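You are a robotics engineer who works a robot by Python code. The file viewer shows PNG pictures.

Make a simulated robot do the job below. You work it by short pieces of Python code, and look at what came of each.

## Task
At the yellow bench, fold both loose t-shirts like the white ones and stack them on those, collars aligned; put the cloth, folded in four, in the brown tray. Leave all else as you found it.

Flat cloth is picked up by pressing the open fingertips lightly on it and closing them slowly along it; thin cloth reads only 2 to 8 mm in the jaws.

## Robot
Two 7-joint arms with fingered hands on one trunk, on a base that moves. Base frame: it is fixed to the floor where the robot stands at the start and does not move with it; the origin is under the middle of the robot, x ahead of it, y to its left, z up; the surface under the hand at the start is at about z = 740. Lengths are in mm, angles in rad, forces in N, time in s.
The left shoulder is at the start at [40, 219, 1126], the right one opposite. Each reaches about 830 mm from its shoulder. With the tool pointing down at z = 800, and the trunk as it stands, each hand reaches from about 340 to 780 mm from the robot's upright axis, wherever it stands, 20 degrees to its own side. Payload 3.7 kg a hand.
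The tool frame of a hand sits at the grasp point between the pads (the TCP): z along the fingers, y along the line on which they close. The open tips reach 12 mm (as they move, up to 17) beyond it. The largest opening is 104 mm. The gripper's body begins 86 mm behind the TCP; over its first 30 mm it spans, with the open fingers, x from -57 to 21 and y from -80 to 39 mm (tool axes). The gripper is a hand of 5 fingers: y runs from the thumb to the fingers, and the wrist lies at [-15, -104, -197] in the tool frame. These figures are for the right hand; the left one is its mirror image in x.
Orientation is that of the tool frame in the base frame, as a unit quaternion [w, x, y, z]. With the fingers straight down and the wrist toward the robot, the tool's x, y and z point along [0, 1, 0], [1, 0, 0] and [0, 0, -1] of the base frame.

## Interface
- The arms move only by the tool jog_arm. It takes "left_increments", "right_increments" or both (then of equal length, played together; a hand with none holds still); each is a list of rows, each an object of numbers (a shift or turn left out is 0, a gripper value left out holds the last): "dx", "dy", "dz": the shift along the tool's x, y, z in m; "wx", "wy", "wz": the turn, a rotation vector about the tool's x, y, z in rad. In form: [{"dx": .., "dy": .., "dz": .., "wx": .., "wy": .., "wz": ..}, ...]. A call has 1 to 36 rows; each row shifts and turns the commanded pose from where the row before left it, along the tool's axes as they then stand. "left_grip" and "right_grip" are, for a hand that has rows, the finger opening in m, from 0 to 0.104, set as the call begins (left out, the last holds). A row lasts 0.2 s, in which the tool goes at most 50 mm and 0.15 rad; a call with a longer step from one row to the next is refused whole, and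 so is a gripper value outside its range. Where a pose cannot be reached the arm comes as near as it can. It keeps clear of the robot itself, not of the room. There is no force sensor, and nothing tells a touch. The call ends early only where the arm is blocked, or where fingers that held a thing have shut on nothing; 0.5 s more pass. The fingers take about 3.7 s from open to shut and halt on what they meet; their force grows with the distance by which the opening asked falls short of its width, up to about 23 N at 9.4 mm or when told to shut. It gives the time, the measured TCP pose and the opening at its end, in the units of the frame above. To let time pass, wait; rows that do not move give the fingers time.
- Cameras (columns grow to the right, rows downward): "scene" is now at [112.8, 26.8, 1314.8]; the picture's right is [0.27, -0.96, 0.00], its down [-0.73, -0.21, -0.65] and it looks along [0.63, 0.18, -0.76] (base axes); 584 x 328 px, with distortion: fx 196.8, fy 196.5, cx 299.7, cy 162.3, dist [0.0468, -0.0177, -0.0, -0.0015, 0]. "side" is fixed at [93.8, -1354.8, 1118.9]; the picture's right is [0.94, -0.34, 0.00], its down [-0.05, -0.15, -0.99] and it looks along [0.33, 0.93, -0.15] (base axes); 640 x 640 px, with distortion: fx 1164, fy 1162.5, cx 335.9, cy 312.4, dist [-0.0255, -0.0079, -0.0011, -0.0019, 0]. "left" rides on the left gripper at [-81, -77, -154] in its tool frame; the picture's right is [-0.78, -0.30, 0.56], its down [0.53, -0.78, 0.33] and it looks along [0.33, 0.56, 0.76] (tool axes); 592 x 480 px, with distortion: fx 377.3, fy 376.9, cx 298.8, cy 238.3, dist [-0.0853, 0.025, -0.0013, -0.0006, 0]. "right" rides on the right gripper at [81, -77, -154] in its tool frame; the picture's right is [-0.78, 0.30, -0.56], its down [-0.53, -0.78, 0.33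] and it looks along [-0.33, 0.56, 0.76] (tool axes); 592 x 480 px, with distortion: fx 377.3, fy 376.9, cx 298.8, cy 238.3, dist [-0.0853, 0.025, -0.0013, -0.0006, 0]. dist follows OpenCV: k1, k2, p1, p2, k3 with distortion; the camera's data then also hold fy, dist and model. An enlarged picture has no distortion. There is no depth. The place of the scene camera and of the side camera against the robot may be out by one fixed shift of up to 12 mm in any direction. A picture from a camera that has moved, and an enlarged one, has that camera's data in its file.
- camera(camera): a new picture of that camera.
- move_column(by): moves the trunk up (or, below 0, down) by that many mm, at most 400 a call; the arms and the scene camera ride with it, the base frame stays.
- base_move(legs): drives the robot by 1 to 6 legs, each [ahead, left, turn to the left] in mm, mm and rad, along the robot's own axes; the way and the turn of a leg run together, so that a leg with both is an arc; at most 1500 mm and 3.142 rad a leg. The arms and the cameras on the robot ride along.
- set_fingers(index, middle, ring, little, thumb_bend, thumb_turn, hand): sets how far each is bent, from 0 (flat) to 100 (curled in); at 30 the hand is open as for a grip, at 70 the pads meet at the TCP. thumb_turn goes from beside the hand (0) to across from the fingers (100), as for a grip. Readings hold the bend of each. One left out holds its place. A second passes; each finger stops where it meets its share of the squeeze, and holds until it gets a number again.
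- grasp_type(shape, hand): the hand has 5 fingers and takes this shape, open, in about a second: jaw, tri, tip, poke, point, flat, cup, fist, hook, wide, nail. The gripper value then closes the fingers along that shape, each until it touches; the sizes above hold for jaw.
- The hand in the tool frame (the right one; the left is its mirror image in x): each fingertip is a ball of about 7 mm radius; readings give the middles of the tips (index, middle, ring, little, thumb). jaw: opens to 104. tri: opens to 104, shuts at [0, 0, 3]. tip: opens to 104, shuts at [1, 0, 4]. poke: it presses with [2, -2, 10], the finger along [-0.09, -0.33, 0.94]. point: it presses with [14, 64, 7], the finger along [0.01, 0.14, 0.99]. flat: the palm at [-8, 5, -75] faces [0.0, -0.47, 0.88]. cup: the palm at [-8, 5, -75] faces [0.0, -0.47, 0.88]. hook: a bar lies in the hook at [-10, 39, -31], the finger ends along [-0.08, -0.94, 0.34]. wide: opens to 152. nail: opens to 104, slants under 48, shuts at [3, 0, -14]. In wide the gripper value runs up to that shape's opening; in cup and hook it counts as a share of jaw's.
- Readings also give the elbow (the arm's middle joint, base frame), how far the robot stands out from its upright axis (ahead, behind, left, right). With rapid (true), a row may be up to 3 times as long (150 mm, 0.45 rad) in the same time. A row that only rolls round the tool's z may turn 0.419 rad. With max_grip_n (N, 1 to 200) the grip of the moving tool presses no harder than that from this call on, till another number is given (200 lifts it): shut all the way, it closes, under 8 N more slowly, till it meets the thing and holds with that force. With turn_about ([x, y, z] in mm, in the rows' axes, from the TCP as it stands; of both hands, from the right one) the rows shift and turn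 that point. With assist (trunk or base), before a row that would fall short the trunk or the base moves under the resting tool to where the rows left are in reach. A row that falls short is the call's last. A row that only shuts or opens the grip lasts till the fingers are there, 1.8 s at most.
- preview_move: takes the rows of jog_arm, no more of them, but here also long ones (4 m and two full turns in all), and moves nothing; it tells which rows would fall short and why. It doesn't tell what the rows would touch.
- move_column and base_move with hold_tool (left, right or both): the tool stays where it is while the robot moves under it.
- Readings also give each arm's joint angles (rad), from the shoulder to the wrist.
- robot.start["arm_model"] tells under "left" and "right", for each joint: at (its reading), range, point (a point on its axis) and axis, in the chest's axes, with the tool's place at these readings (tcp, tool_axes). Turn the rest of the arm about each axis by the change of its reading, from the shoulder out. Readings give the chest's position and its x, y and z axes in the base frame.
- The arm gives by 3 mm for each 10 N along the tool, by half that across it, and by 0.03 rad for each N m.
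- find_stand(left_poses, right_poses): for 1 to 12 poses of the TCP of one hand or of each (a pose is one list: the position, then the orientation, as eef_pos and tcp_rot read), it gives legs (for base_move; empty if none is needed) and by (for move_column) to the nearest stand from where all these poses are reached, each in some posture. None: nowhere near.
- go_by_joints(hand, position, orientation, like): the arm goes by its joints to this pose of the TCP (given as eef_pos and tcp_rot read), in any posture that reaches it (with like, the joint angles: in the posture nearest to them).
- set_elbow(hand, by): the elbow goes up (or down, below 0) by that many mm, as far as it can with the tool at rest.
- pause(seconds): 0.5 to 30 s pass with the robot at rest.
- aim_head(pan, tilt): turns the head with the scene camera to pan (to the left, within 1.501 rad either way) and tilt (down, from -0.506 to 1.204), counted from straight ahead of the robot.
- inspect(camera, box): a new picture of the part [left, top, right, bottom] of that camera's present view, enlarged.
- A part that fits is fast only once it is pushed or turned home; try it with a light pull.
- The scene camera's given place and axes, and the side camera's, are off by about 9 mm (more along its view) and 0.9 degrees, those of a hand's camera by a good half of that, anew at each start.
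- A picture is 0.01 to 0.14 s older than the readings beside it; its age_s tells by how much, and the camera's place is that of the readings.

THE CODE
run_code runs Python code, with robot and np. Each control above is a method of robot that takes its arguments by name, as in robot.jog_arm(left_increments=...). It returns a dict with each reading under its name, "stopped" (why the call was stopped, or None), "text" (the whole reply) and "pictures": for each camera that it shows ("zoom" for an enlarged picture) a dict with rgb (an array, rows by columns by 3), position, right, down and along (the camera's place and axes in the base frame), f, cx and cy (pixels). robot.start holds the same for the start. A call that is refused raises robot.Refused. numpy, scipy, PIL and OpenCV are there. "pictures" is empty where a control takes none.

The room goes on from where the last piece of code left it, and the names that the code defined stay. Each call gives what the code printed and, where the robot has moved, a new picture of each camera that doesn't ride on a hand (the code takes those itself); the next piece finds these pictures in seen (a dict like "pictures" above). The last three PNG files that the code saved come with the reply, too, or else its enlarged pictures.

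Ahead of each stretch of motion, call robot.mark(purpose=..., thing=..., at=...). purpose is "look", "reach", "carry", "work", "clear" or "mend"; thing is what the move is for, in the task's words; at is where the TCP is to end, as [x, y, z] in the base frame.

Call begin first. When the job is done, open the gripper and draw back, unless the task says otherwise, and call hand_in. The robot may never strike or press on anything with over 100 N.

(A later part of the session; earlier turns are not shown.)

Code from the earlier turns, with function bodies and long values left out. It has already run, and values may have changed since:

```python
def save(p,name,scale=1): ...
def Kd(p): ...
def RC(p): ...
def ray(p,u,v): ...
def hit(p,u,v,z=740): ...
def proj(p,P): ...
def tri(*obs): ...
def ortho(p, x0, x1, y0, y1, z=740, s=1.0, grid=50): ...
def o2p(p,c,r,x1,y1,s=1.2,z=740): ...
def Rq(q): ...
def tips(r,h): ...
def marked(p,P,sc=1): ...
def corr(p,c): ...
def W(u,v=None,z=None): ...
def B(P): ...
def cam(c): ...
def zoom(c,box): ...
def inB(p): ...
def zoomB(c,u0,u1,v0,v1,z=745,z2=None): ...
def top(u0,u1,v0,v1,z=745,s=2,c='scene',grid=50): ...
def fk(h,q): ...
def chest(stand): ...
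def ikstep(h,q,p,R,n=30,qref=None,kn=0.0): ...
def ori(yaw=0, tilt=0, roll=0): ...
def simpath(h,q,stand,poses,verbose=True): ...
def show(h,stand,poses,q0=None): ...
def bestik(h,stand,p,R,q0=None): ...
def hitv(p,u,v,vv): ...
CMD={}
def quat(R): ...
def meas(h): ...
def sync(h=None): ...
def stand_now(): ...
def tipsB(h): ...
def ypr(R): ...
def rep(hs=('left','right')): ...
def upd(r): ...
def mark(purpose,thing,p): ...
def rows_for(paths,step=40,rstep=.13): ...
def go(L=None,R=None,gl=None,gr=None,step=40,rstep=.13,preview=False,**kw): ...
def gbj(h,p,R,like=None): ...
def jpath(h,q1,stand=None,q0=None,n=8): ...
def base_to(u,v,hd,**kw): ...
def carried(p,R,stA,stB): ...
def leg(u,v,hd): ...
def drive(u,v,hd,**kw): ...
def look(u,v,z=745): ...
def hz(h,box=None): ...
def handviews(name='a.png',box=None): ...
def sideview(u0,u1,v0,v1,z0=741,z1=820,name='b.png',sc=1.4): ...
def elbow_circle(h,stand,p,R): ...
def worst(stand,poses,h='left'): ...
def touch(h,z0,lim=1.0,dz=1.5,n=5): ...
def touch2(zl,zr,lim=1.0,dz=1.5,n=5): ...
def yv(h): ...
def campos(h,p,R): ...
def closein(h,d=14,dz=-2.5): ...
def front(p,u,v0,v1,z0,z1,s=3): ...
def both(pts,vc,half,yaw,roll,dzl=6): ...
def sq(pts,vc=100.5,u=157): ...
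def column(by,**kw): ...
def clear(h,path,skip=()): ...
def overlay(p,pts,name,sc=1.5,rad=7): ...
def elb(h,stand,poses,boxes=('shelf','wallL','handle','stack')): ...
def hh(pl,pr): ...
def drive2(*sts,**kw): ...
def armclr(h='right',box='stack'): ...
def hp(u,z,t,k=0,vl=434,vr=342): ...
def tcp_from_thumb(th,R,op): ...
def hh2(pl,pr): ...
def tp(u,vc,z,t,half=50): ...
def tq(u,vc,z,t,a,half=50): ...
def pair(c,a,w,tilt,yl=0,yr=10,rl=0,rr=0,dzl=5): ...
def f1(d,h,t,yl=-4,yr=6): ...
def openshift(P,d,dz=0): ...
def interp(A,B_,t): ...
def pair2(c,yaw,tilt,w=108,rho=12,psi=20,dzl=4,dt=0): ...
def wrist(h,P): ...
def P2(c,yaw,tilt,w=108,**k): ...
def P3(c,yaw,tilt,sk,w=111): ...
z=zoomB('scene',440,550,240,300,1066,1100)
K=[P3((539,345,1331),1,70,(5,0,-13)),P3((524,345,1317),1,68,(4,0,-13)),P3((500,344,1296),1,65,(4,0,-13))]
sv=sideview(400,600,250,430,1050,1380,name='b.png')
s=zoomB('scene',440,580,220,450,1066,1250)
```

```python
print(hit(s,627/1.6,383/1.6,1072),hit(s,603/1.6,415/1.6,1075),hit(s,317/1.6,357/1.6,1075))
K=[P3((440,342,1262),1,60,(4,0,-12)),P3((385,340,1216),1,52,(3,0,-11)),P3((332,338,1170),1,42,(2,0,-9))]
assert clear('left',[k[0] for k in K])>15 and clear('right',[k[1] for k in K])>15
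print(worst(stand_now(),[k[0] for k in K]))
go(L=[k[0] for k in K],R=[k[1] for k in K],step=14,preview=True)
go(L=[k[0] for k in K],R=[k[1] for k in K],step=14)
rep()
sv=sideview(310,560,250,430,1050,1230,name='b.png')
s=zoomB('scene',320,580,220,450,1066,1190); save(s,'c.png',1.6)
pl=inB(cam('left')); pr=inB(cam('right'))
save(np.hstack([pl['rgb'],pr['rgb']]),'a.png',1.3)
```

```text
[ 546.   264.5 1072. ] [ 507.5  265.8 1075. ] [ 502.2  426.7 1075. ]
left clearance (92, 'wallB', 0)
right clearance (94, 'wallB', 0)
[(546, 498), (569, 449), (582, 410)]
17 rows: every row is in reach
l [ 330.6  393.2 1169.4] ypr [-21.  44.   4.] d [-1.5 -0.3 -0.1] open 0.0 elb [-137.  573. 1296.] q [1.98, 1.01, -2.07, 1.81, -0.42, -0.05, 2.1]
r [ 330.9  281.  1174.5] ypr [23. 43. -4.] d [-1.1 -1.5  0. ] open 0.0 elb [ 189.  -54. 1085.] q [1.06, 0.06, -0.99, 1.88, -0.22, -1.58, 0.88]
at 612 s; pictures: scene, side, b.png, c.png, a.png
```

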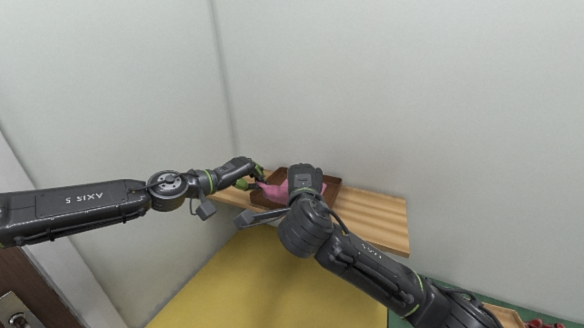

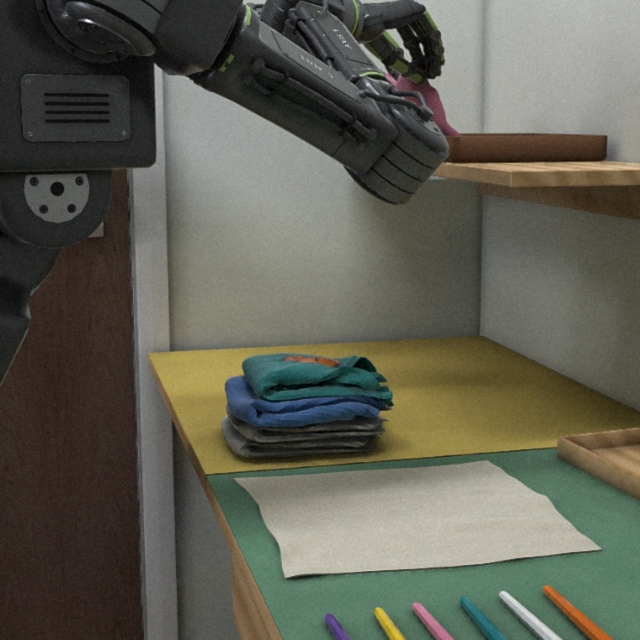

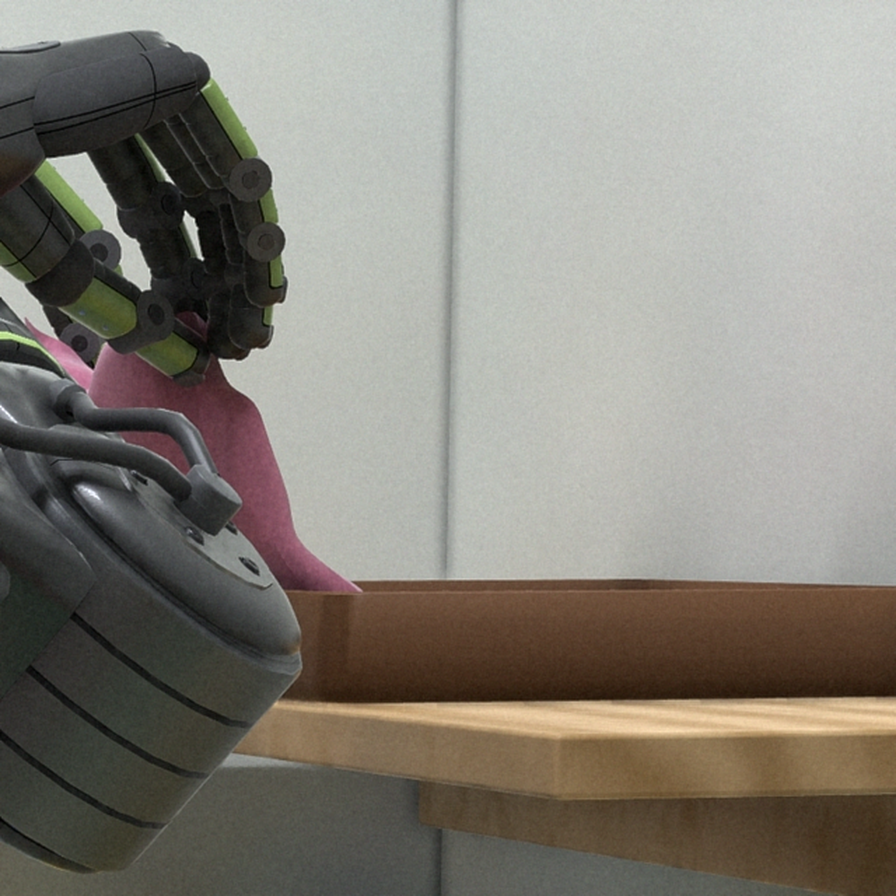

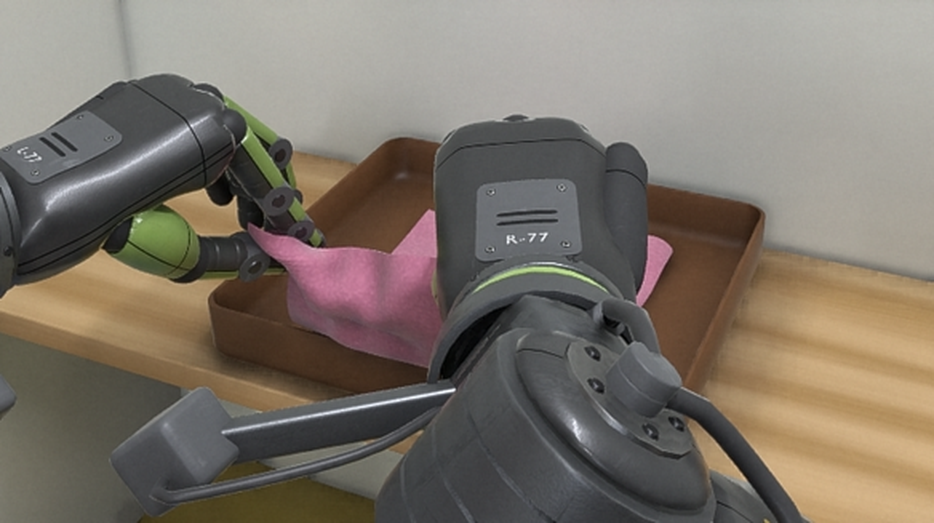

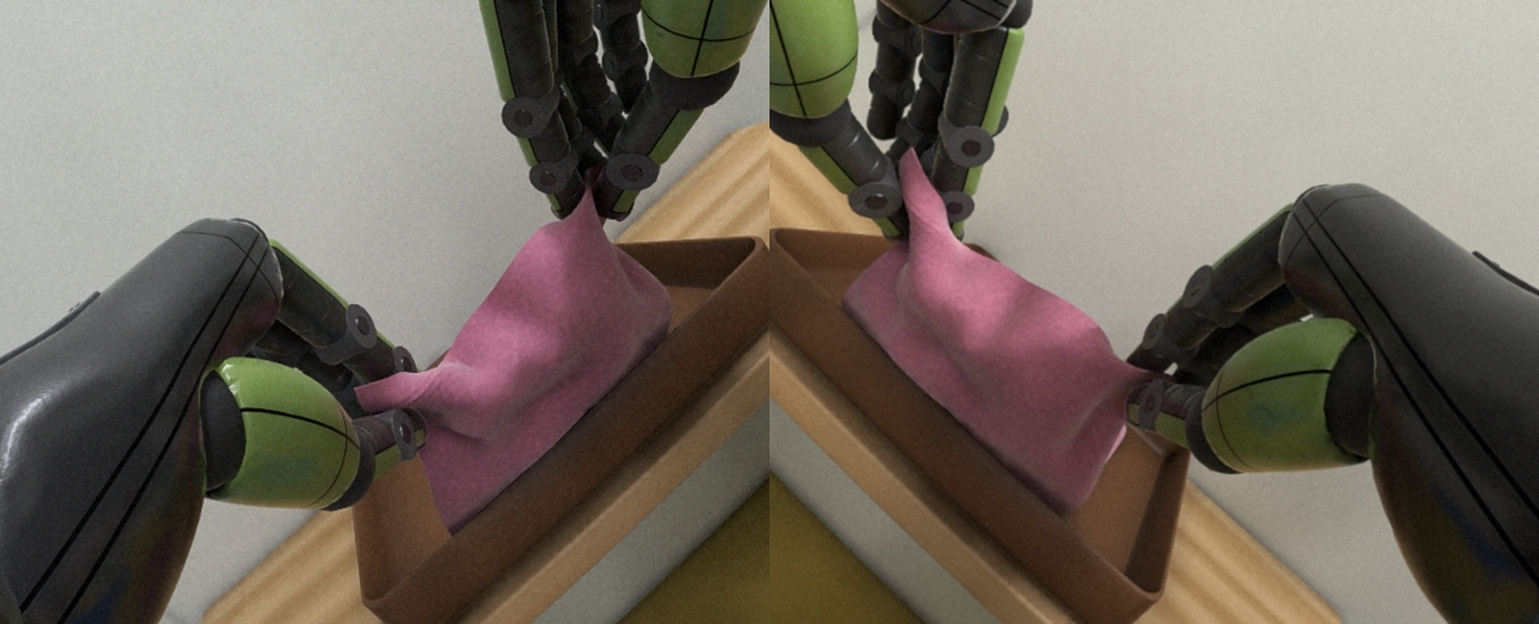

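```python
print('foot L',hit(s,432/1.6,209/1.6,1070),hit(s,393/1.6,255/1.6,1070),'foot R',hit(s,672/1.6,248/1.6,1071),hit(s,640/1.6,305/1.6,1071))
K=[P3((362,339,1160),1,40,(2,0,-8)),P3((395,340,1150),1,38,(1,0,-7))]
assert clear('left',[k[0] for k in K])>15 and clear('right',[k[1] for k in K])>15
mark('work','pink cloth',[500,395,1088])
go(L=[k[0] for k in K],R=[k[1] for k in K],step=11)
rep()
sv=sideview(330,560,250,430,1050,1230,name='b.png')
s=zoomB('scene',340,580,220,450,1066,1170); save(s,'c.png',1.6)
pl=inB(cam('left')); pr=inB(cam('right'))
save(np.hstack([pl['rgb'],pr['rgb']]),'a.png',1.3)
```

```text
foot L [ 531.   422.2 1070. ] [ 472.2  418.9 1070. ] foot R [ 543.7  264.  1071. ] [ 478.5  263.4 1071. ]
left clearance (68, 'tray', 1)
right clearance (70, 'tray', 1)
l [ 394.   394.5 1149.7] ypr [-22.  40.   2.] d [-0.5 -1.  -0.8] open 0.0 elb [ -76.  551. 1291.] q [1.86, 0.82, -2.0, 1.52, -0.38, 0.06, 2.11]
r [ 395.5  283.3 1152.9] ypr [24. 40. -2.] d [ 0.1 -1.2 -0.6] open 0.0 elb [ 195.  -65. 1090.] q [1.07, 0.09, -0.93, 1.69, -0.12, -1.39, 0.88]
at 613 s; pictures: scene, side, b.png, c.png, a.png
```

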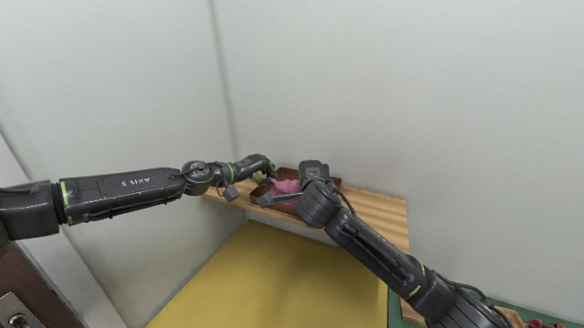

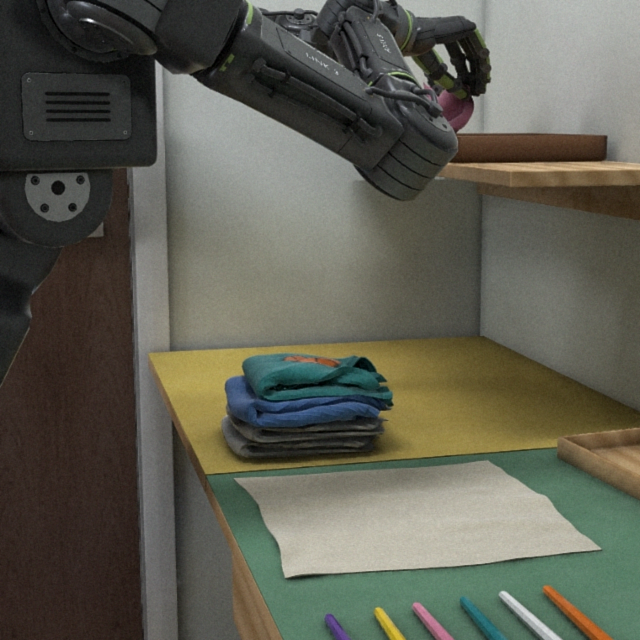

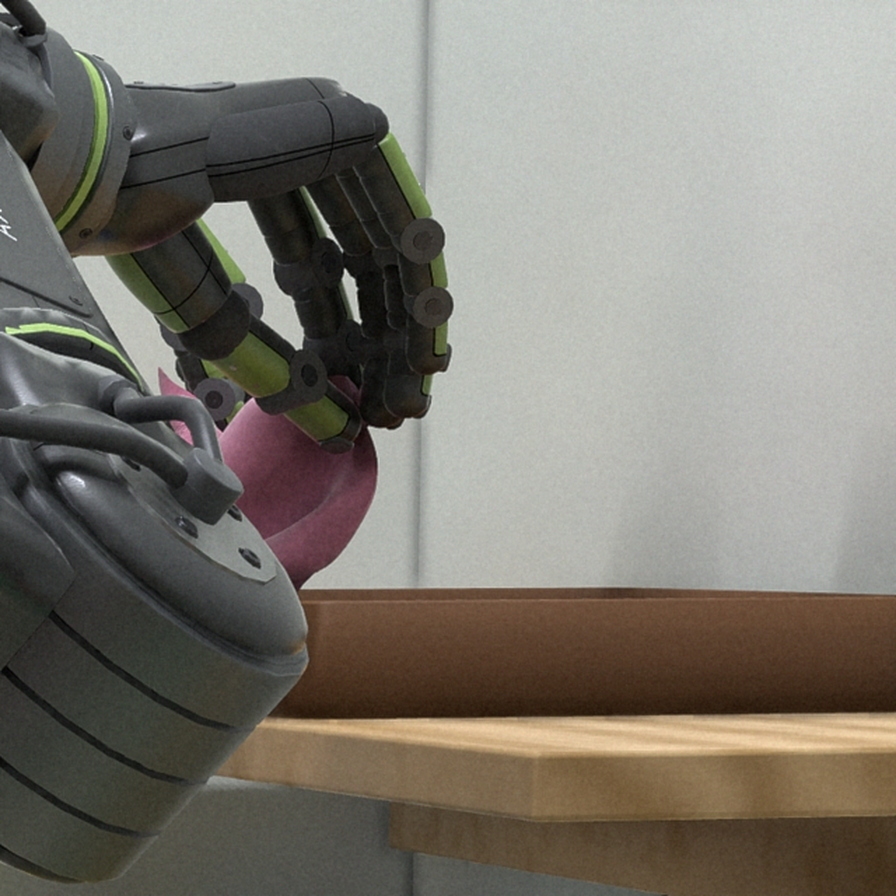

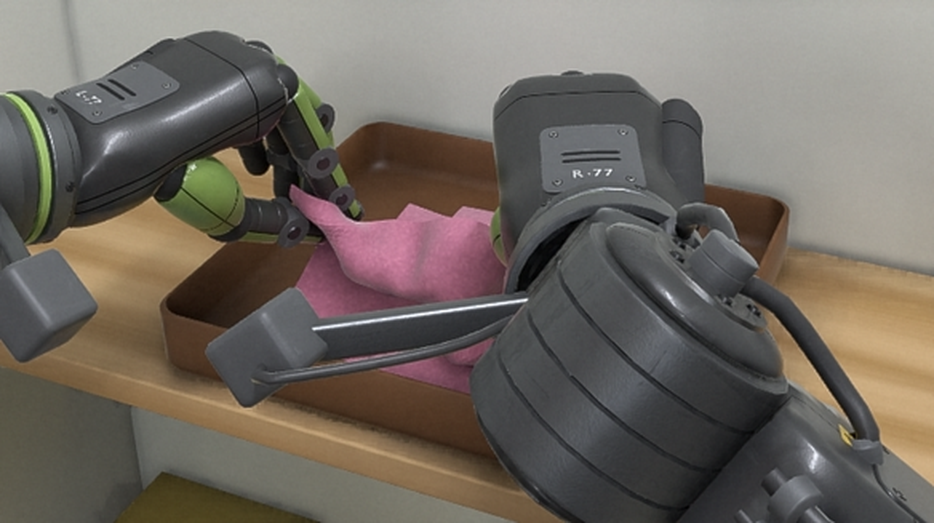

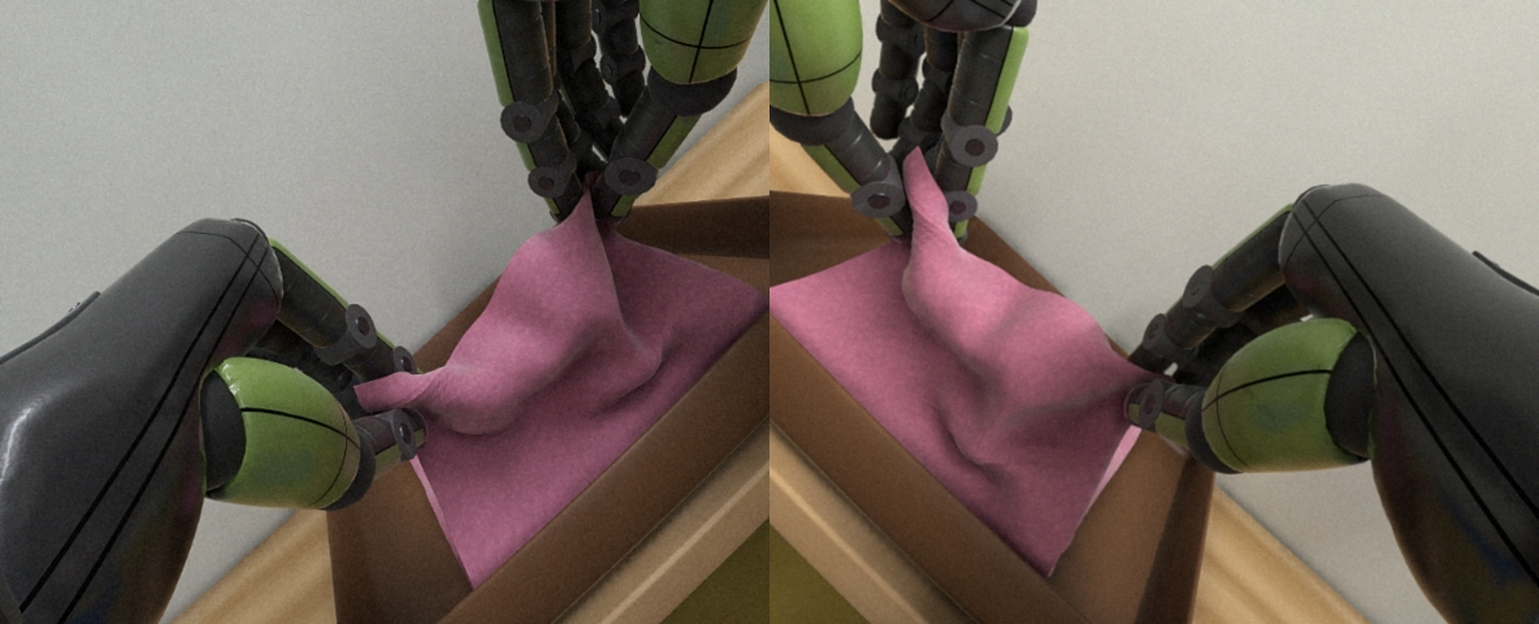

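```python
K=[P3((435,338,1131),2,35,(-5,0,-4)),P3((474,335,1108),3,28,(-11,0,-1))]
print(clear('left',[k[0] for k in K]),clear('right',[k[1] for k in K]),[hh(*k) for k in K])
go(L=[k[0] for k in K],R=[k[1] for k in K],step=11)
rep()
s=zoomB('scene',340,580,220,450,1066,1130); save(s,'c.png',1.6)
pl=inB(cam('left')); pr=inB(cam('right'))
save(np.hstack([pl['rgb'],pr['rgb']]),'a.png',1.3)
o1=ortho(pl,340,590,200,480,z=1076,s=2.5,grid=20); o2=ortho(pr,340,590,200,480,z=1072,s=2.5,grid=20)
save(np.hstack([o1,o2]),'b.png')
```

```text
left clearance (34, 'tray', 1)
right clearance (31, 'tray', 1)
34 31 [13, 14]
l [ 464.5  388.4 1111.9] ypr [-20.  31.  -2.] d [-1.1 -2.1  0.4] open 0.0 elb [   1.  496. 1289.] q [1.8, 0.52, -2.05, 1.09, -0.4, 0.25, 2.3]
r [ 481.1  277.6 1109.3] ypr [26. 31.  2.] d [-1.3 -1.9  0.8] open 0.0 elb [ 204.  -67. 1106.] q [1.12, 0.1, -0.83, 1.33, 0.12, -1.12, 0.77]
at 616 s; pictures: scene, side, c.png, a.png, b.png
```

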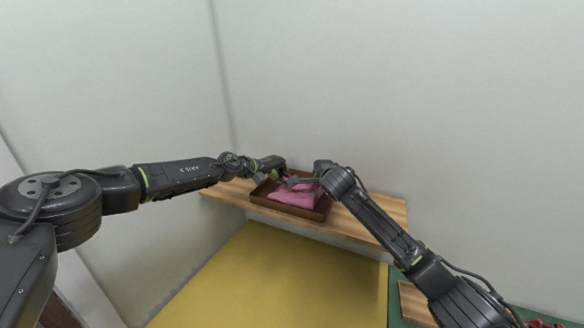

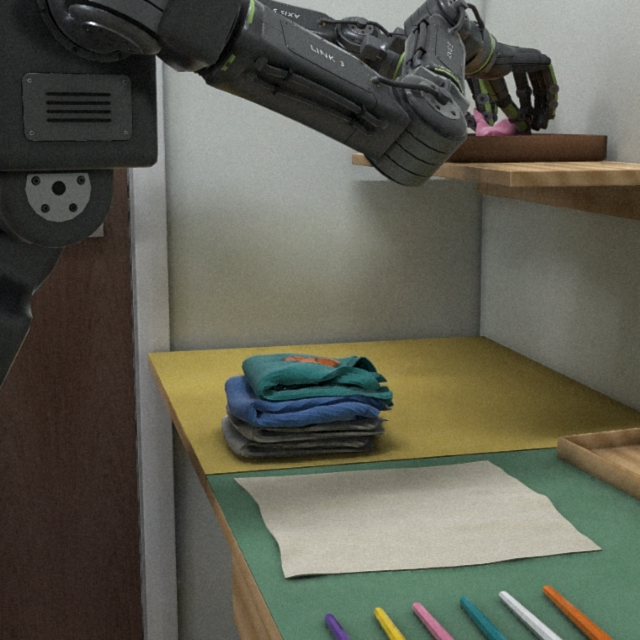

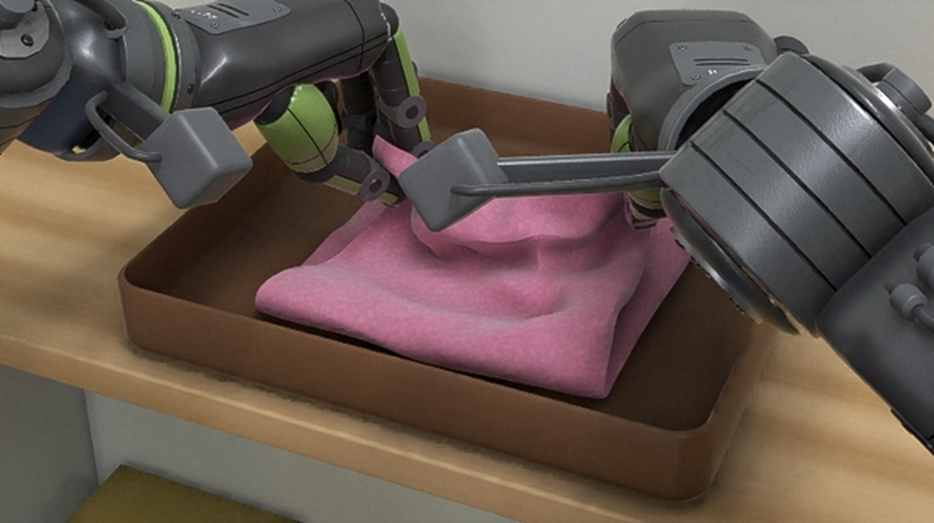

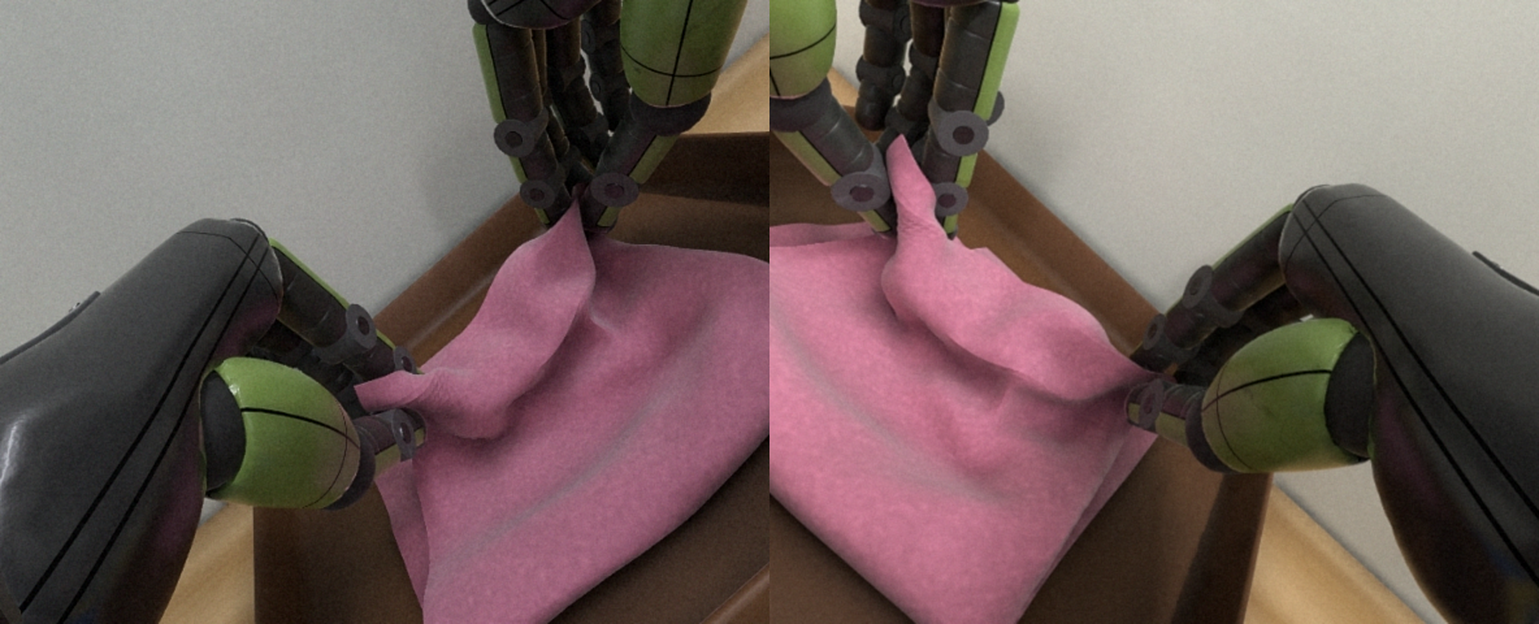

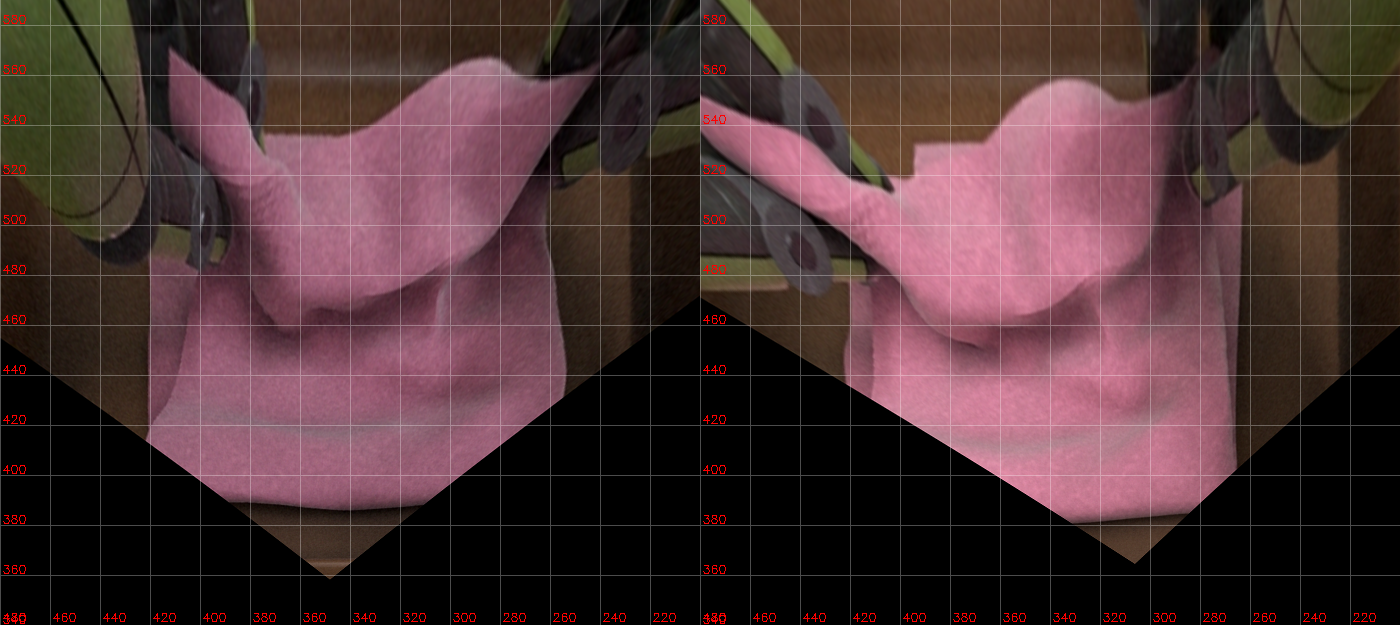

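```python
K=[P3((487,338,1098),3,24,(-12,0,-1),w=117),P3((493,338,1089),3,20,(-12,0,-1),w=119)]
print(clear('left',[k[0] for k in K],skip=('tray',)),clear('right',[k[1] for k in K],skip=('tray',)),[hh(*k) for k in K],worst(stand_now(),[k[0] for k in K]),worst(stand_now(),[k[1] for k in K],h='right'))
print([np.round(x[0]) for x in K[-1]])
go(L=[k[0] for k in K],R=[k[1] for k in K],step=6,preview=True)
go(L=[k[0] for k in K],R=[k[1] for k in K],step=6)
rep(); print(tipsB('left'),tipsB('right'))
s=zoomB('scene',340,580,220,450,1066,1130); save(s,'c.png',1.6)
pl=inB(cam('left')); pr=inB(cam('right'))
save(np.hstack([pl['rgb'],pr['rgb']]),'a.png',1.3)
o1=ortho(pl,340,590,200,480,z=1078,s=2.5,grid=20); o2=ortho(pr,340,590,200,480,z=1074,s=2.5,grid=20)
save(np.hstack([o1,o2]),'b.png')
```

```text
left clearance (51, 'shelf', 1)
right clearance (38, 'wallB', 1)
51 38 [21, 23] [(487, 567), (469, 581)] [(150, 528), (142, 540)]
[array([ 484.,  397., 1092.]), array([ 502.,  279., 1090.])]
5 rows: every row is in reach
l [ 484.1  394.1 1093. ] ypr [-20.  23.  -5.] d [ 0.2 -3.4  0.5] open 0.0 elb [  35.  460. 1280.] q [1.75, 0.37, -2.08, 0.79, -0.38, 0.48, 2.35]
r [ 501.1  278.3 1089.3] ypr [25. 23.  5.] d [-1.  -0.3 -0.2] open 0.0 elb [ 207.  -54. 1125.] q [1.18, 0.07, -0.8, 1.14, 0.27, -1.09, 0.7]
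[[ 487.5  383.7 1091.1]
 [ 491.4  404.  1088.3]
 [ 493.   419.5 1090.3]
 [ 496.2  435.5 1101.6]
 [ 480.2  397.  1087.9]] [[ 506.1  288.4 1087.7]
 [ 509.5  270.3 1085.1]
 [ 511.9  254.5 1085.9]
 [ 517.6  236.7 1097.5]
 [ 496.7  278.2 1083.2]]
at 618 s; pictures: scene, side, c.png, a.png, b.png
```

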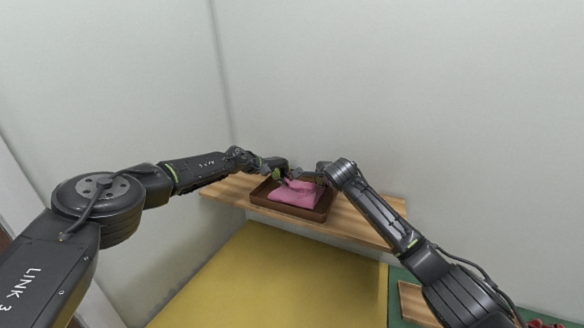

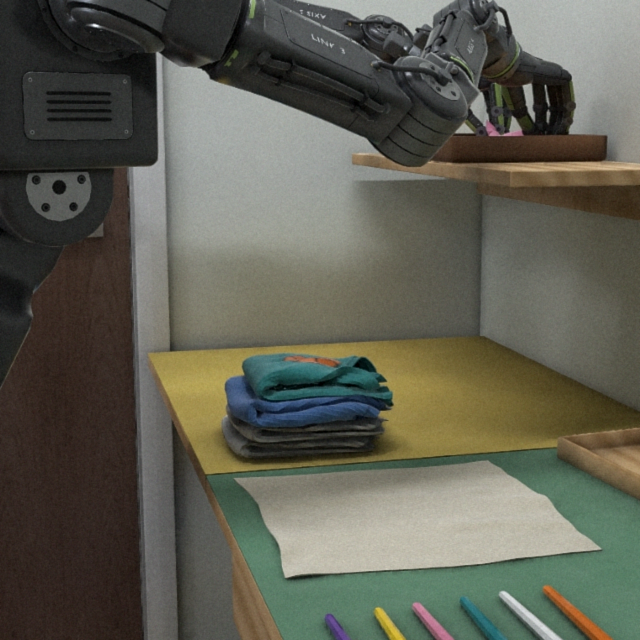

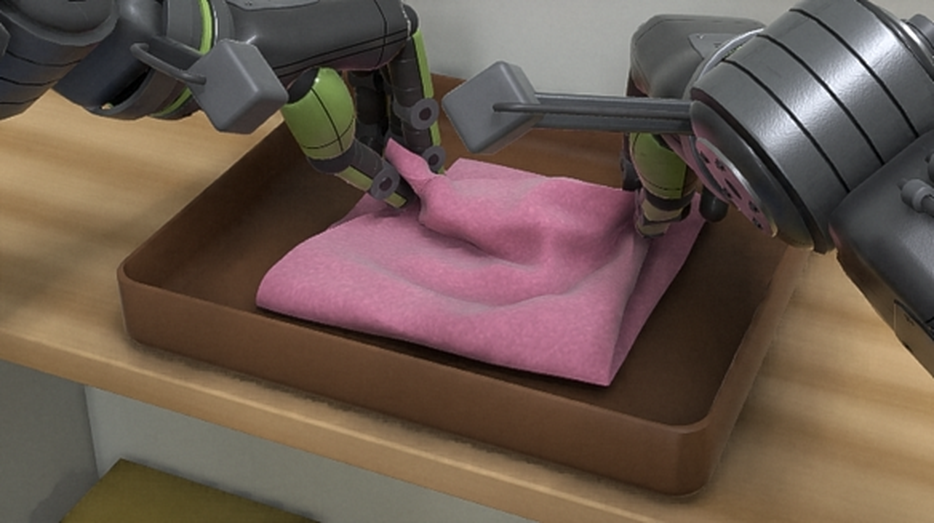

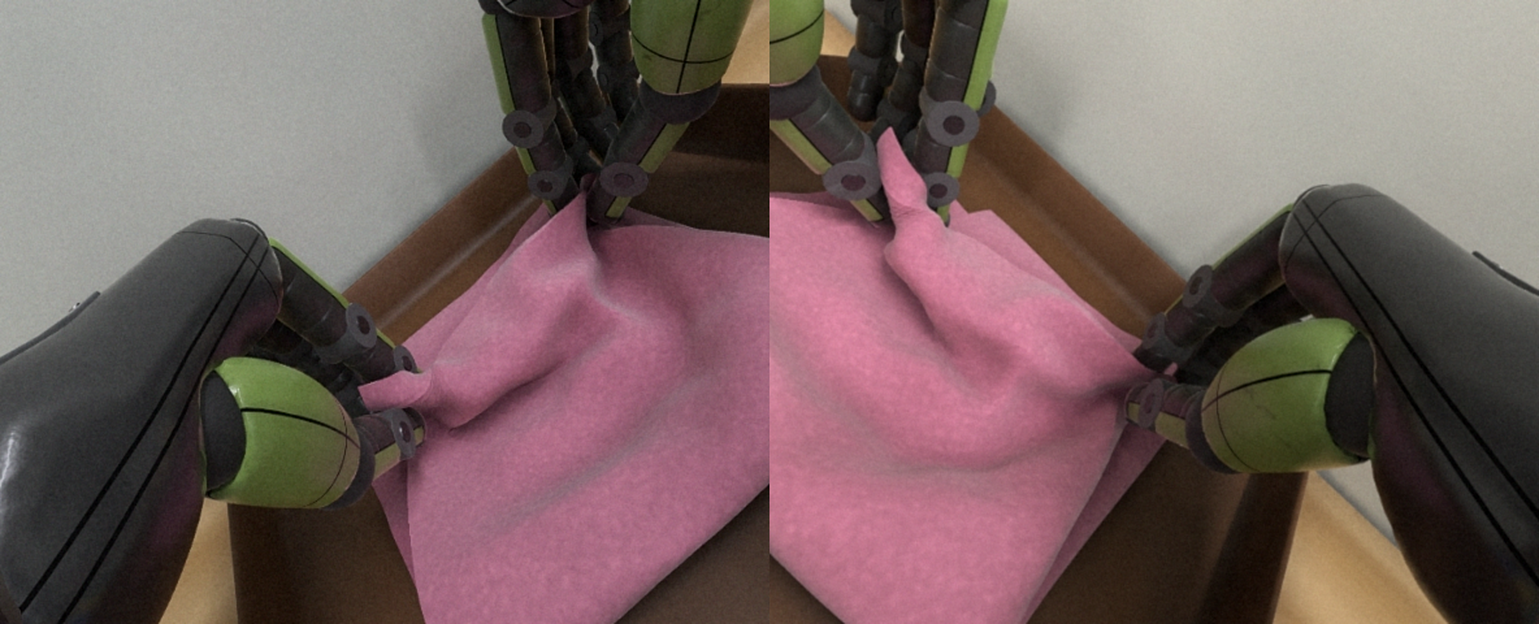

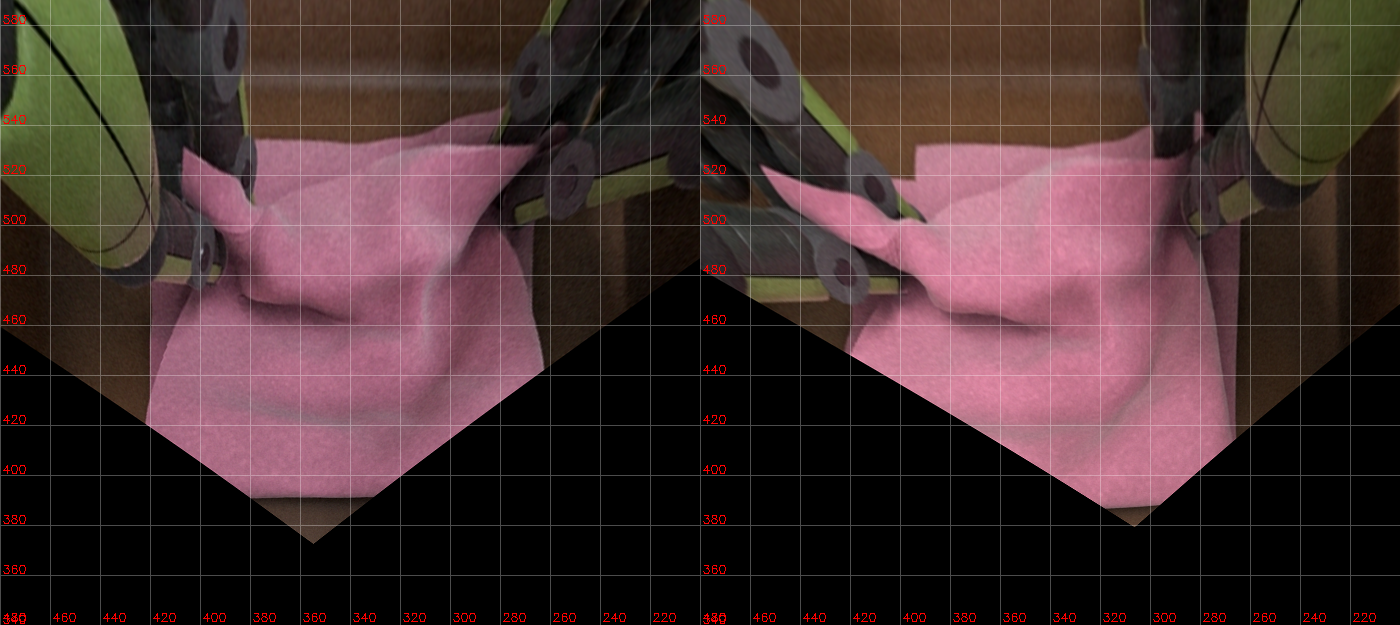

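```python
A=P3((498,337,1086),3,17,(-12,0,-1),w=116)
print(worst(stand_now(),[A[0]]))
go(L=[A[0]],R=[A[1]],step=4)
rep()
Bq=(openshift(A[0],-15,0),openshift(A[1],-15,0))
print(Bq[0][0],Bq[1][0],hh(*Bq),worst(stand_now(),[Bq[0]]))
mark('clear','pink cloth',Bq[0][0]+[0,0,50])
go(L=[Bq[0]],R=[Bq[1]],gl=30,gr=30,step=3,preview=True)
try:
    go(L=[Bq[0]],R=[Bq[1]],gl=30,gr=30,step=3)
except Exception as e: print('ERR',e)
rep(); print(tipsB('left'),tipsB('right'))
s=zoomB('scene',340,580,220,450,1066,1130); save(s,'c.png',1.6)
handviews('a.png')
```

```text
[(451, 592)]
l [ 489.8  393.  1090.4] ypr [-19.  20.  -6.] d [ 0.9 -1.9  0.9] open 0.0 elb [  48.  443. 1275.] q [1.74, 0.3, -2.09, 0.65, -0.37, 0.59, 2.37]
r [ 506.4  278.5 1086.3] ypr [25. 20.  6.] d [-0.6 -0.6 -0.2] open 0.0 elb [ 209.  -48. 1134.] q [1.21, 0.05, -0.79, 1.06, 0.32, -1.09, 0.67]
[ 502.4  390.9 1094.7] [ 520.   284.5 1091.7] 10 [(424, 603)]
5 rows: every row is in reach
l [ 503.8  389.8 1095. ] ypr [-19.  20.  -6.] d [ 1.4 -1.   0.3] open 28.8 elb [  64.  417. 1263.] q [1.7, 0.21, -2.07, 0.46, -0.36, 0.68, 2.35]
r [ 519.6  283.4 1091.7] ypr [25. 20.  6.] d [-0.4 -1.2  0. ] open 29.9 elb [ 209.  -38. 1147.] q [1.25, 0.02, -0.78, 0.96, 0.34, -1.04, 0.64]
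[[ 523.   377.2 1099.4]
 [ 528.2  393.3 1098.5]
 [ 532.5  409.7 1100.1]
 [ 535.9  425.4 1109.3]
 [ 484.4  395.1 1084.6]] [[ 537.1  297.4 1096.2]
 [ 544.8  282.9 1094.3]
 [ 550.8  266.  1095.2]
 [ 555.3  250.1 1107.3]
 [ 499.8  275.4 1080.5]]
at 620 s; pictures: scene, side, c.png, a.png
```

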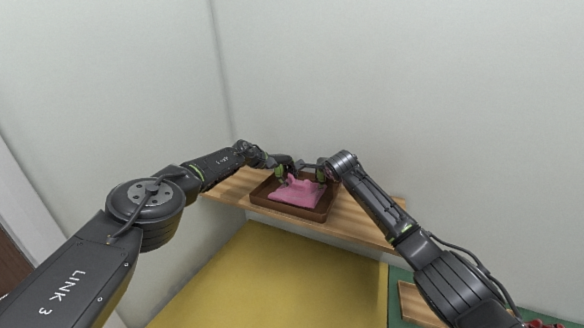

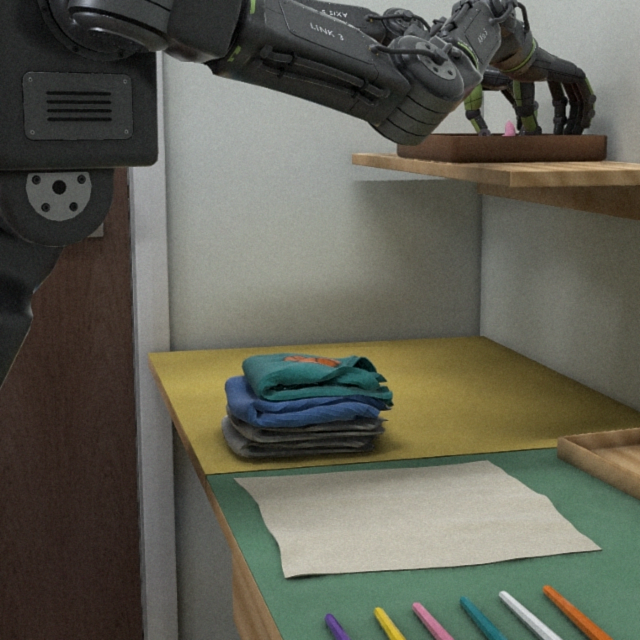

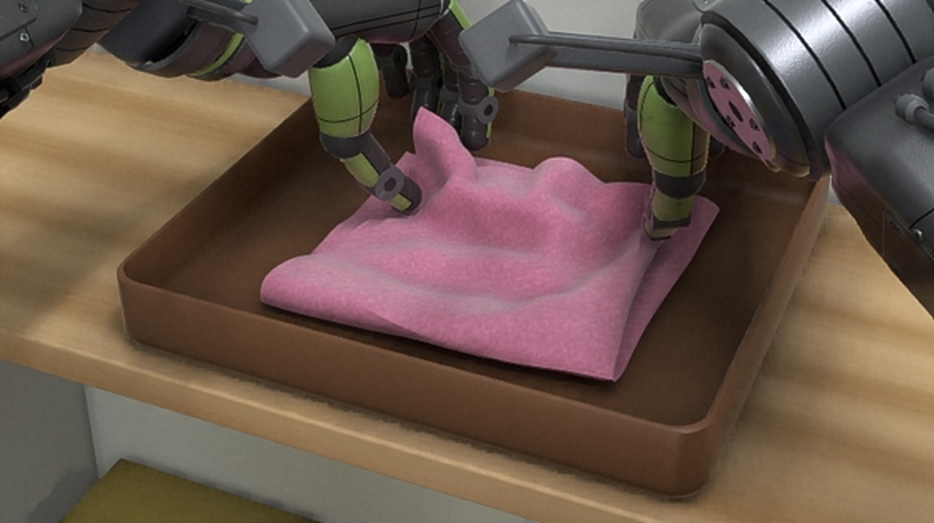

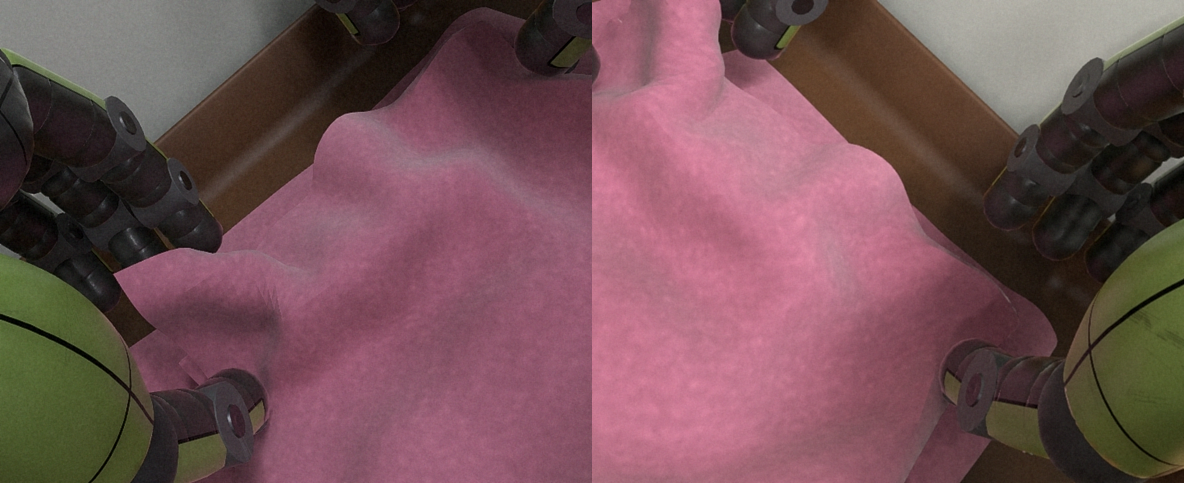

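```python
Rl0=CMD['left'][1]; th0=tipsB('left')[4]; pm=meas('left')[0]
off=Rl0.T@(th0-pm)   # thumb in the tool frame
def thp(th,R): return (np.array(th,float)-R@off,R)
Lw=[thp((497,398.5,1086),ori(-17,29,-5)),thp((517,404,1085.5),ori(-15,39,-4))]
Rw=[(CMD['right'][0]+[-3,-3,22],ori(26,22,6)),(CMD['right'][0]+[-20,-15,55],ori(27,26,6))]
print([np.round(p[0]) for p in Lw],worst(stand_now(),Lw),[hh(a_,b_) for a_,b_ in zip(Lw,Rw)])
print(clear('left',Lw,skip=('tray',)),clear('right',Rw,skip=('tray',)))
for p in Lw: print(np.round([p[0]+p[1]@np.array(t) for t in ([-6,22,3],[11,22,4],[28,23,0],[43,22,-15])]))
go(L=Lw,R=Rw,step=7,preview=True)
```

```text
[array([ 515.,  395., 1099.]), array([ 532.,  401., 1102.])] [(448, 593), (451, 591)] [24, 65]
left clearance (24, 'wallB', 1)
right clearance (18, 'wallB', 0)
24 18
[[ 533.  383. 1108.]
 [ 538.  399. 1106.]
 [ 542.  416. 1108.]
 [ 539.  434. 1119.]]
[[ 549.  391. 1114.]
 [ 554.  408. 1112.]
 [ 557.  425. 1114.]
 [ 551.  443. 1124.]]
10 rows: every row is in reach
at 620 s; pictures: scene, side
```

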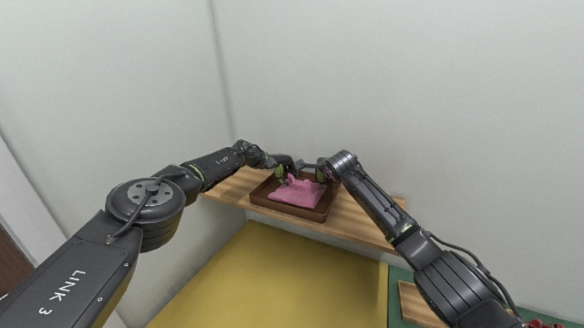

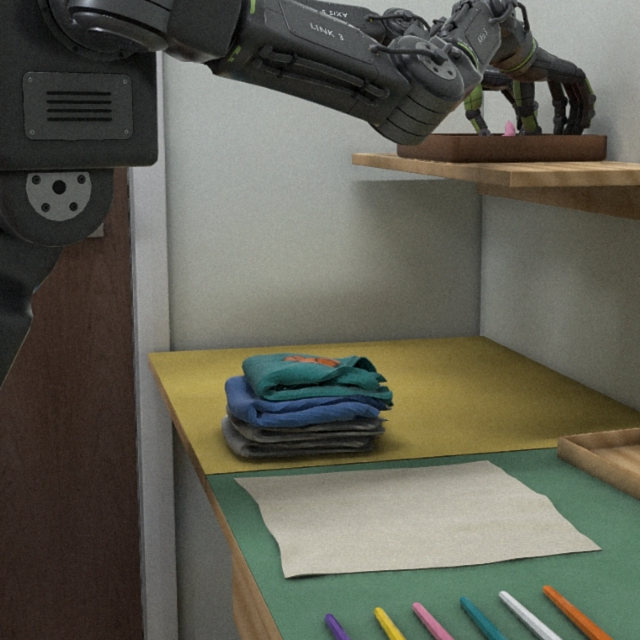

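```python
mark('work','pink cloth, top corner',Lw[-1][0])
go(L=Lw,R=Rw,step=8)
rep(); print(tipsB('left'))
s=zoomB('scene',340,580,220,450,1066,1130); save(s,'c.png',1.6)
handviews('a.png')
```

```text
l [ 532.9  400.1 1101.4] ypr [-15.  39.  -4.] d [ 0.5 -1.3 -0.4] open 28.8 elb [  45.  450. 1224.] q [1.55, 0.33, -1.74, 0.65, -0.28, 0.31, 2.0]
r [ 500.   267.7 1146.4] ypr [27. 26.  6.] d [-0.  -1.8 -0.3] open 29.9 elb [ 216.  -65. 1140.] q [1.23, 0.1, -0.75, 1.22, 0.32, -1.14, 0.66]
[[ 550.7  389.8 1112.7]
 [ 554.5  406.3 1112. ]
 [ 556.7  423.1 1113.5]
 [ 555.6  439.6 1121.9]
 [ 517.5  402.6 1085. ]]
at 622 s; pictures: scene, side, c.png, a.png
```

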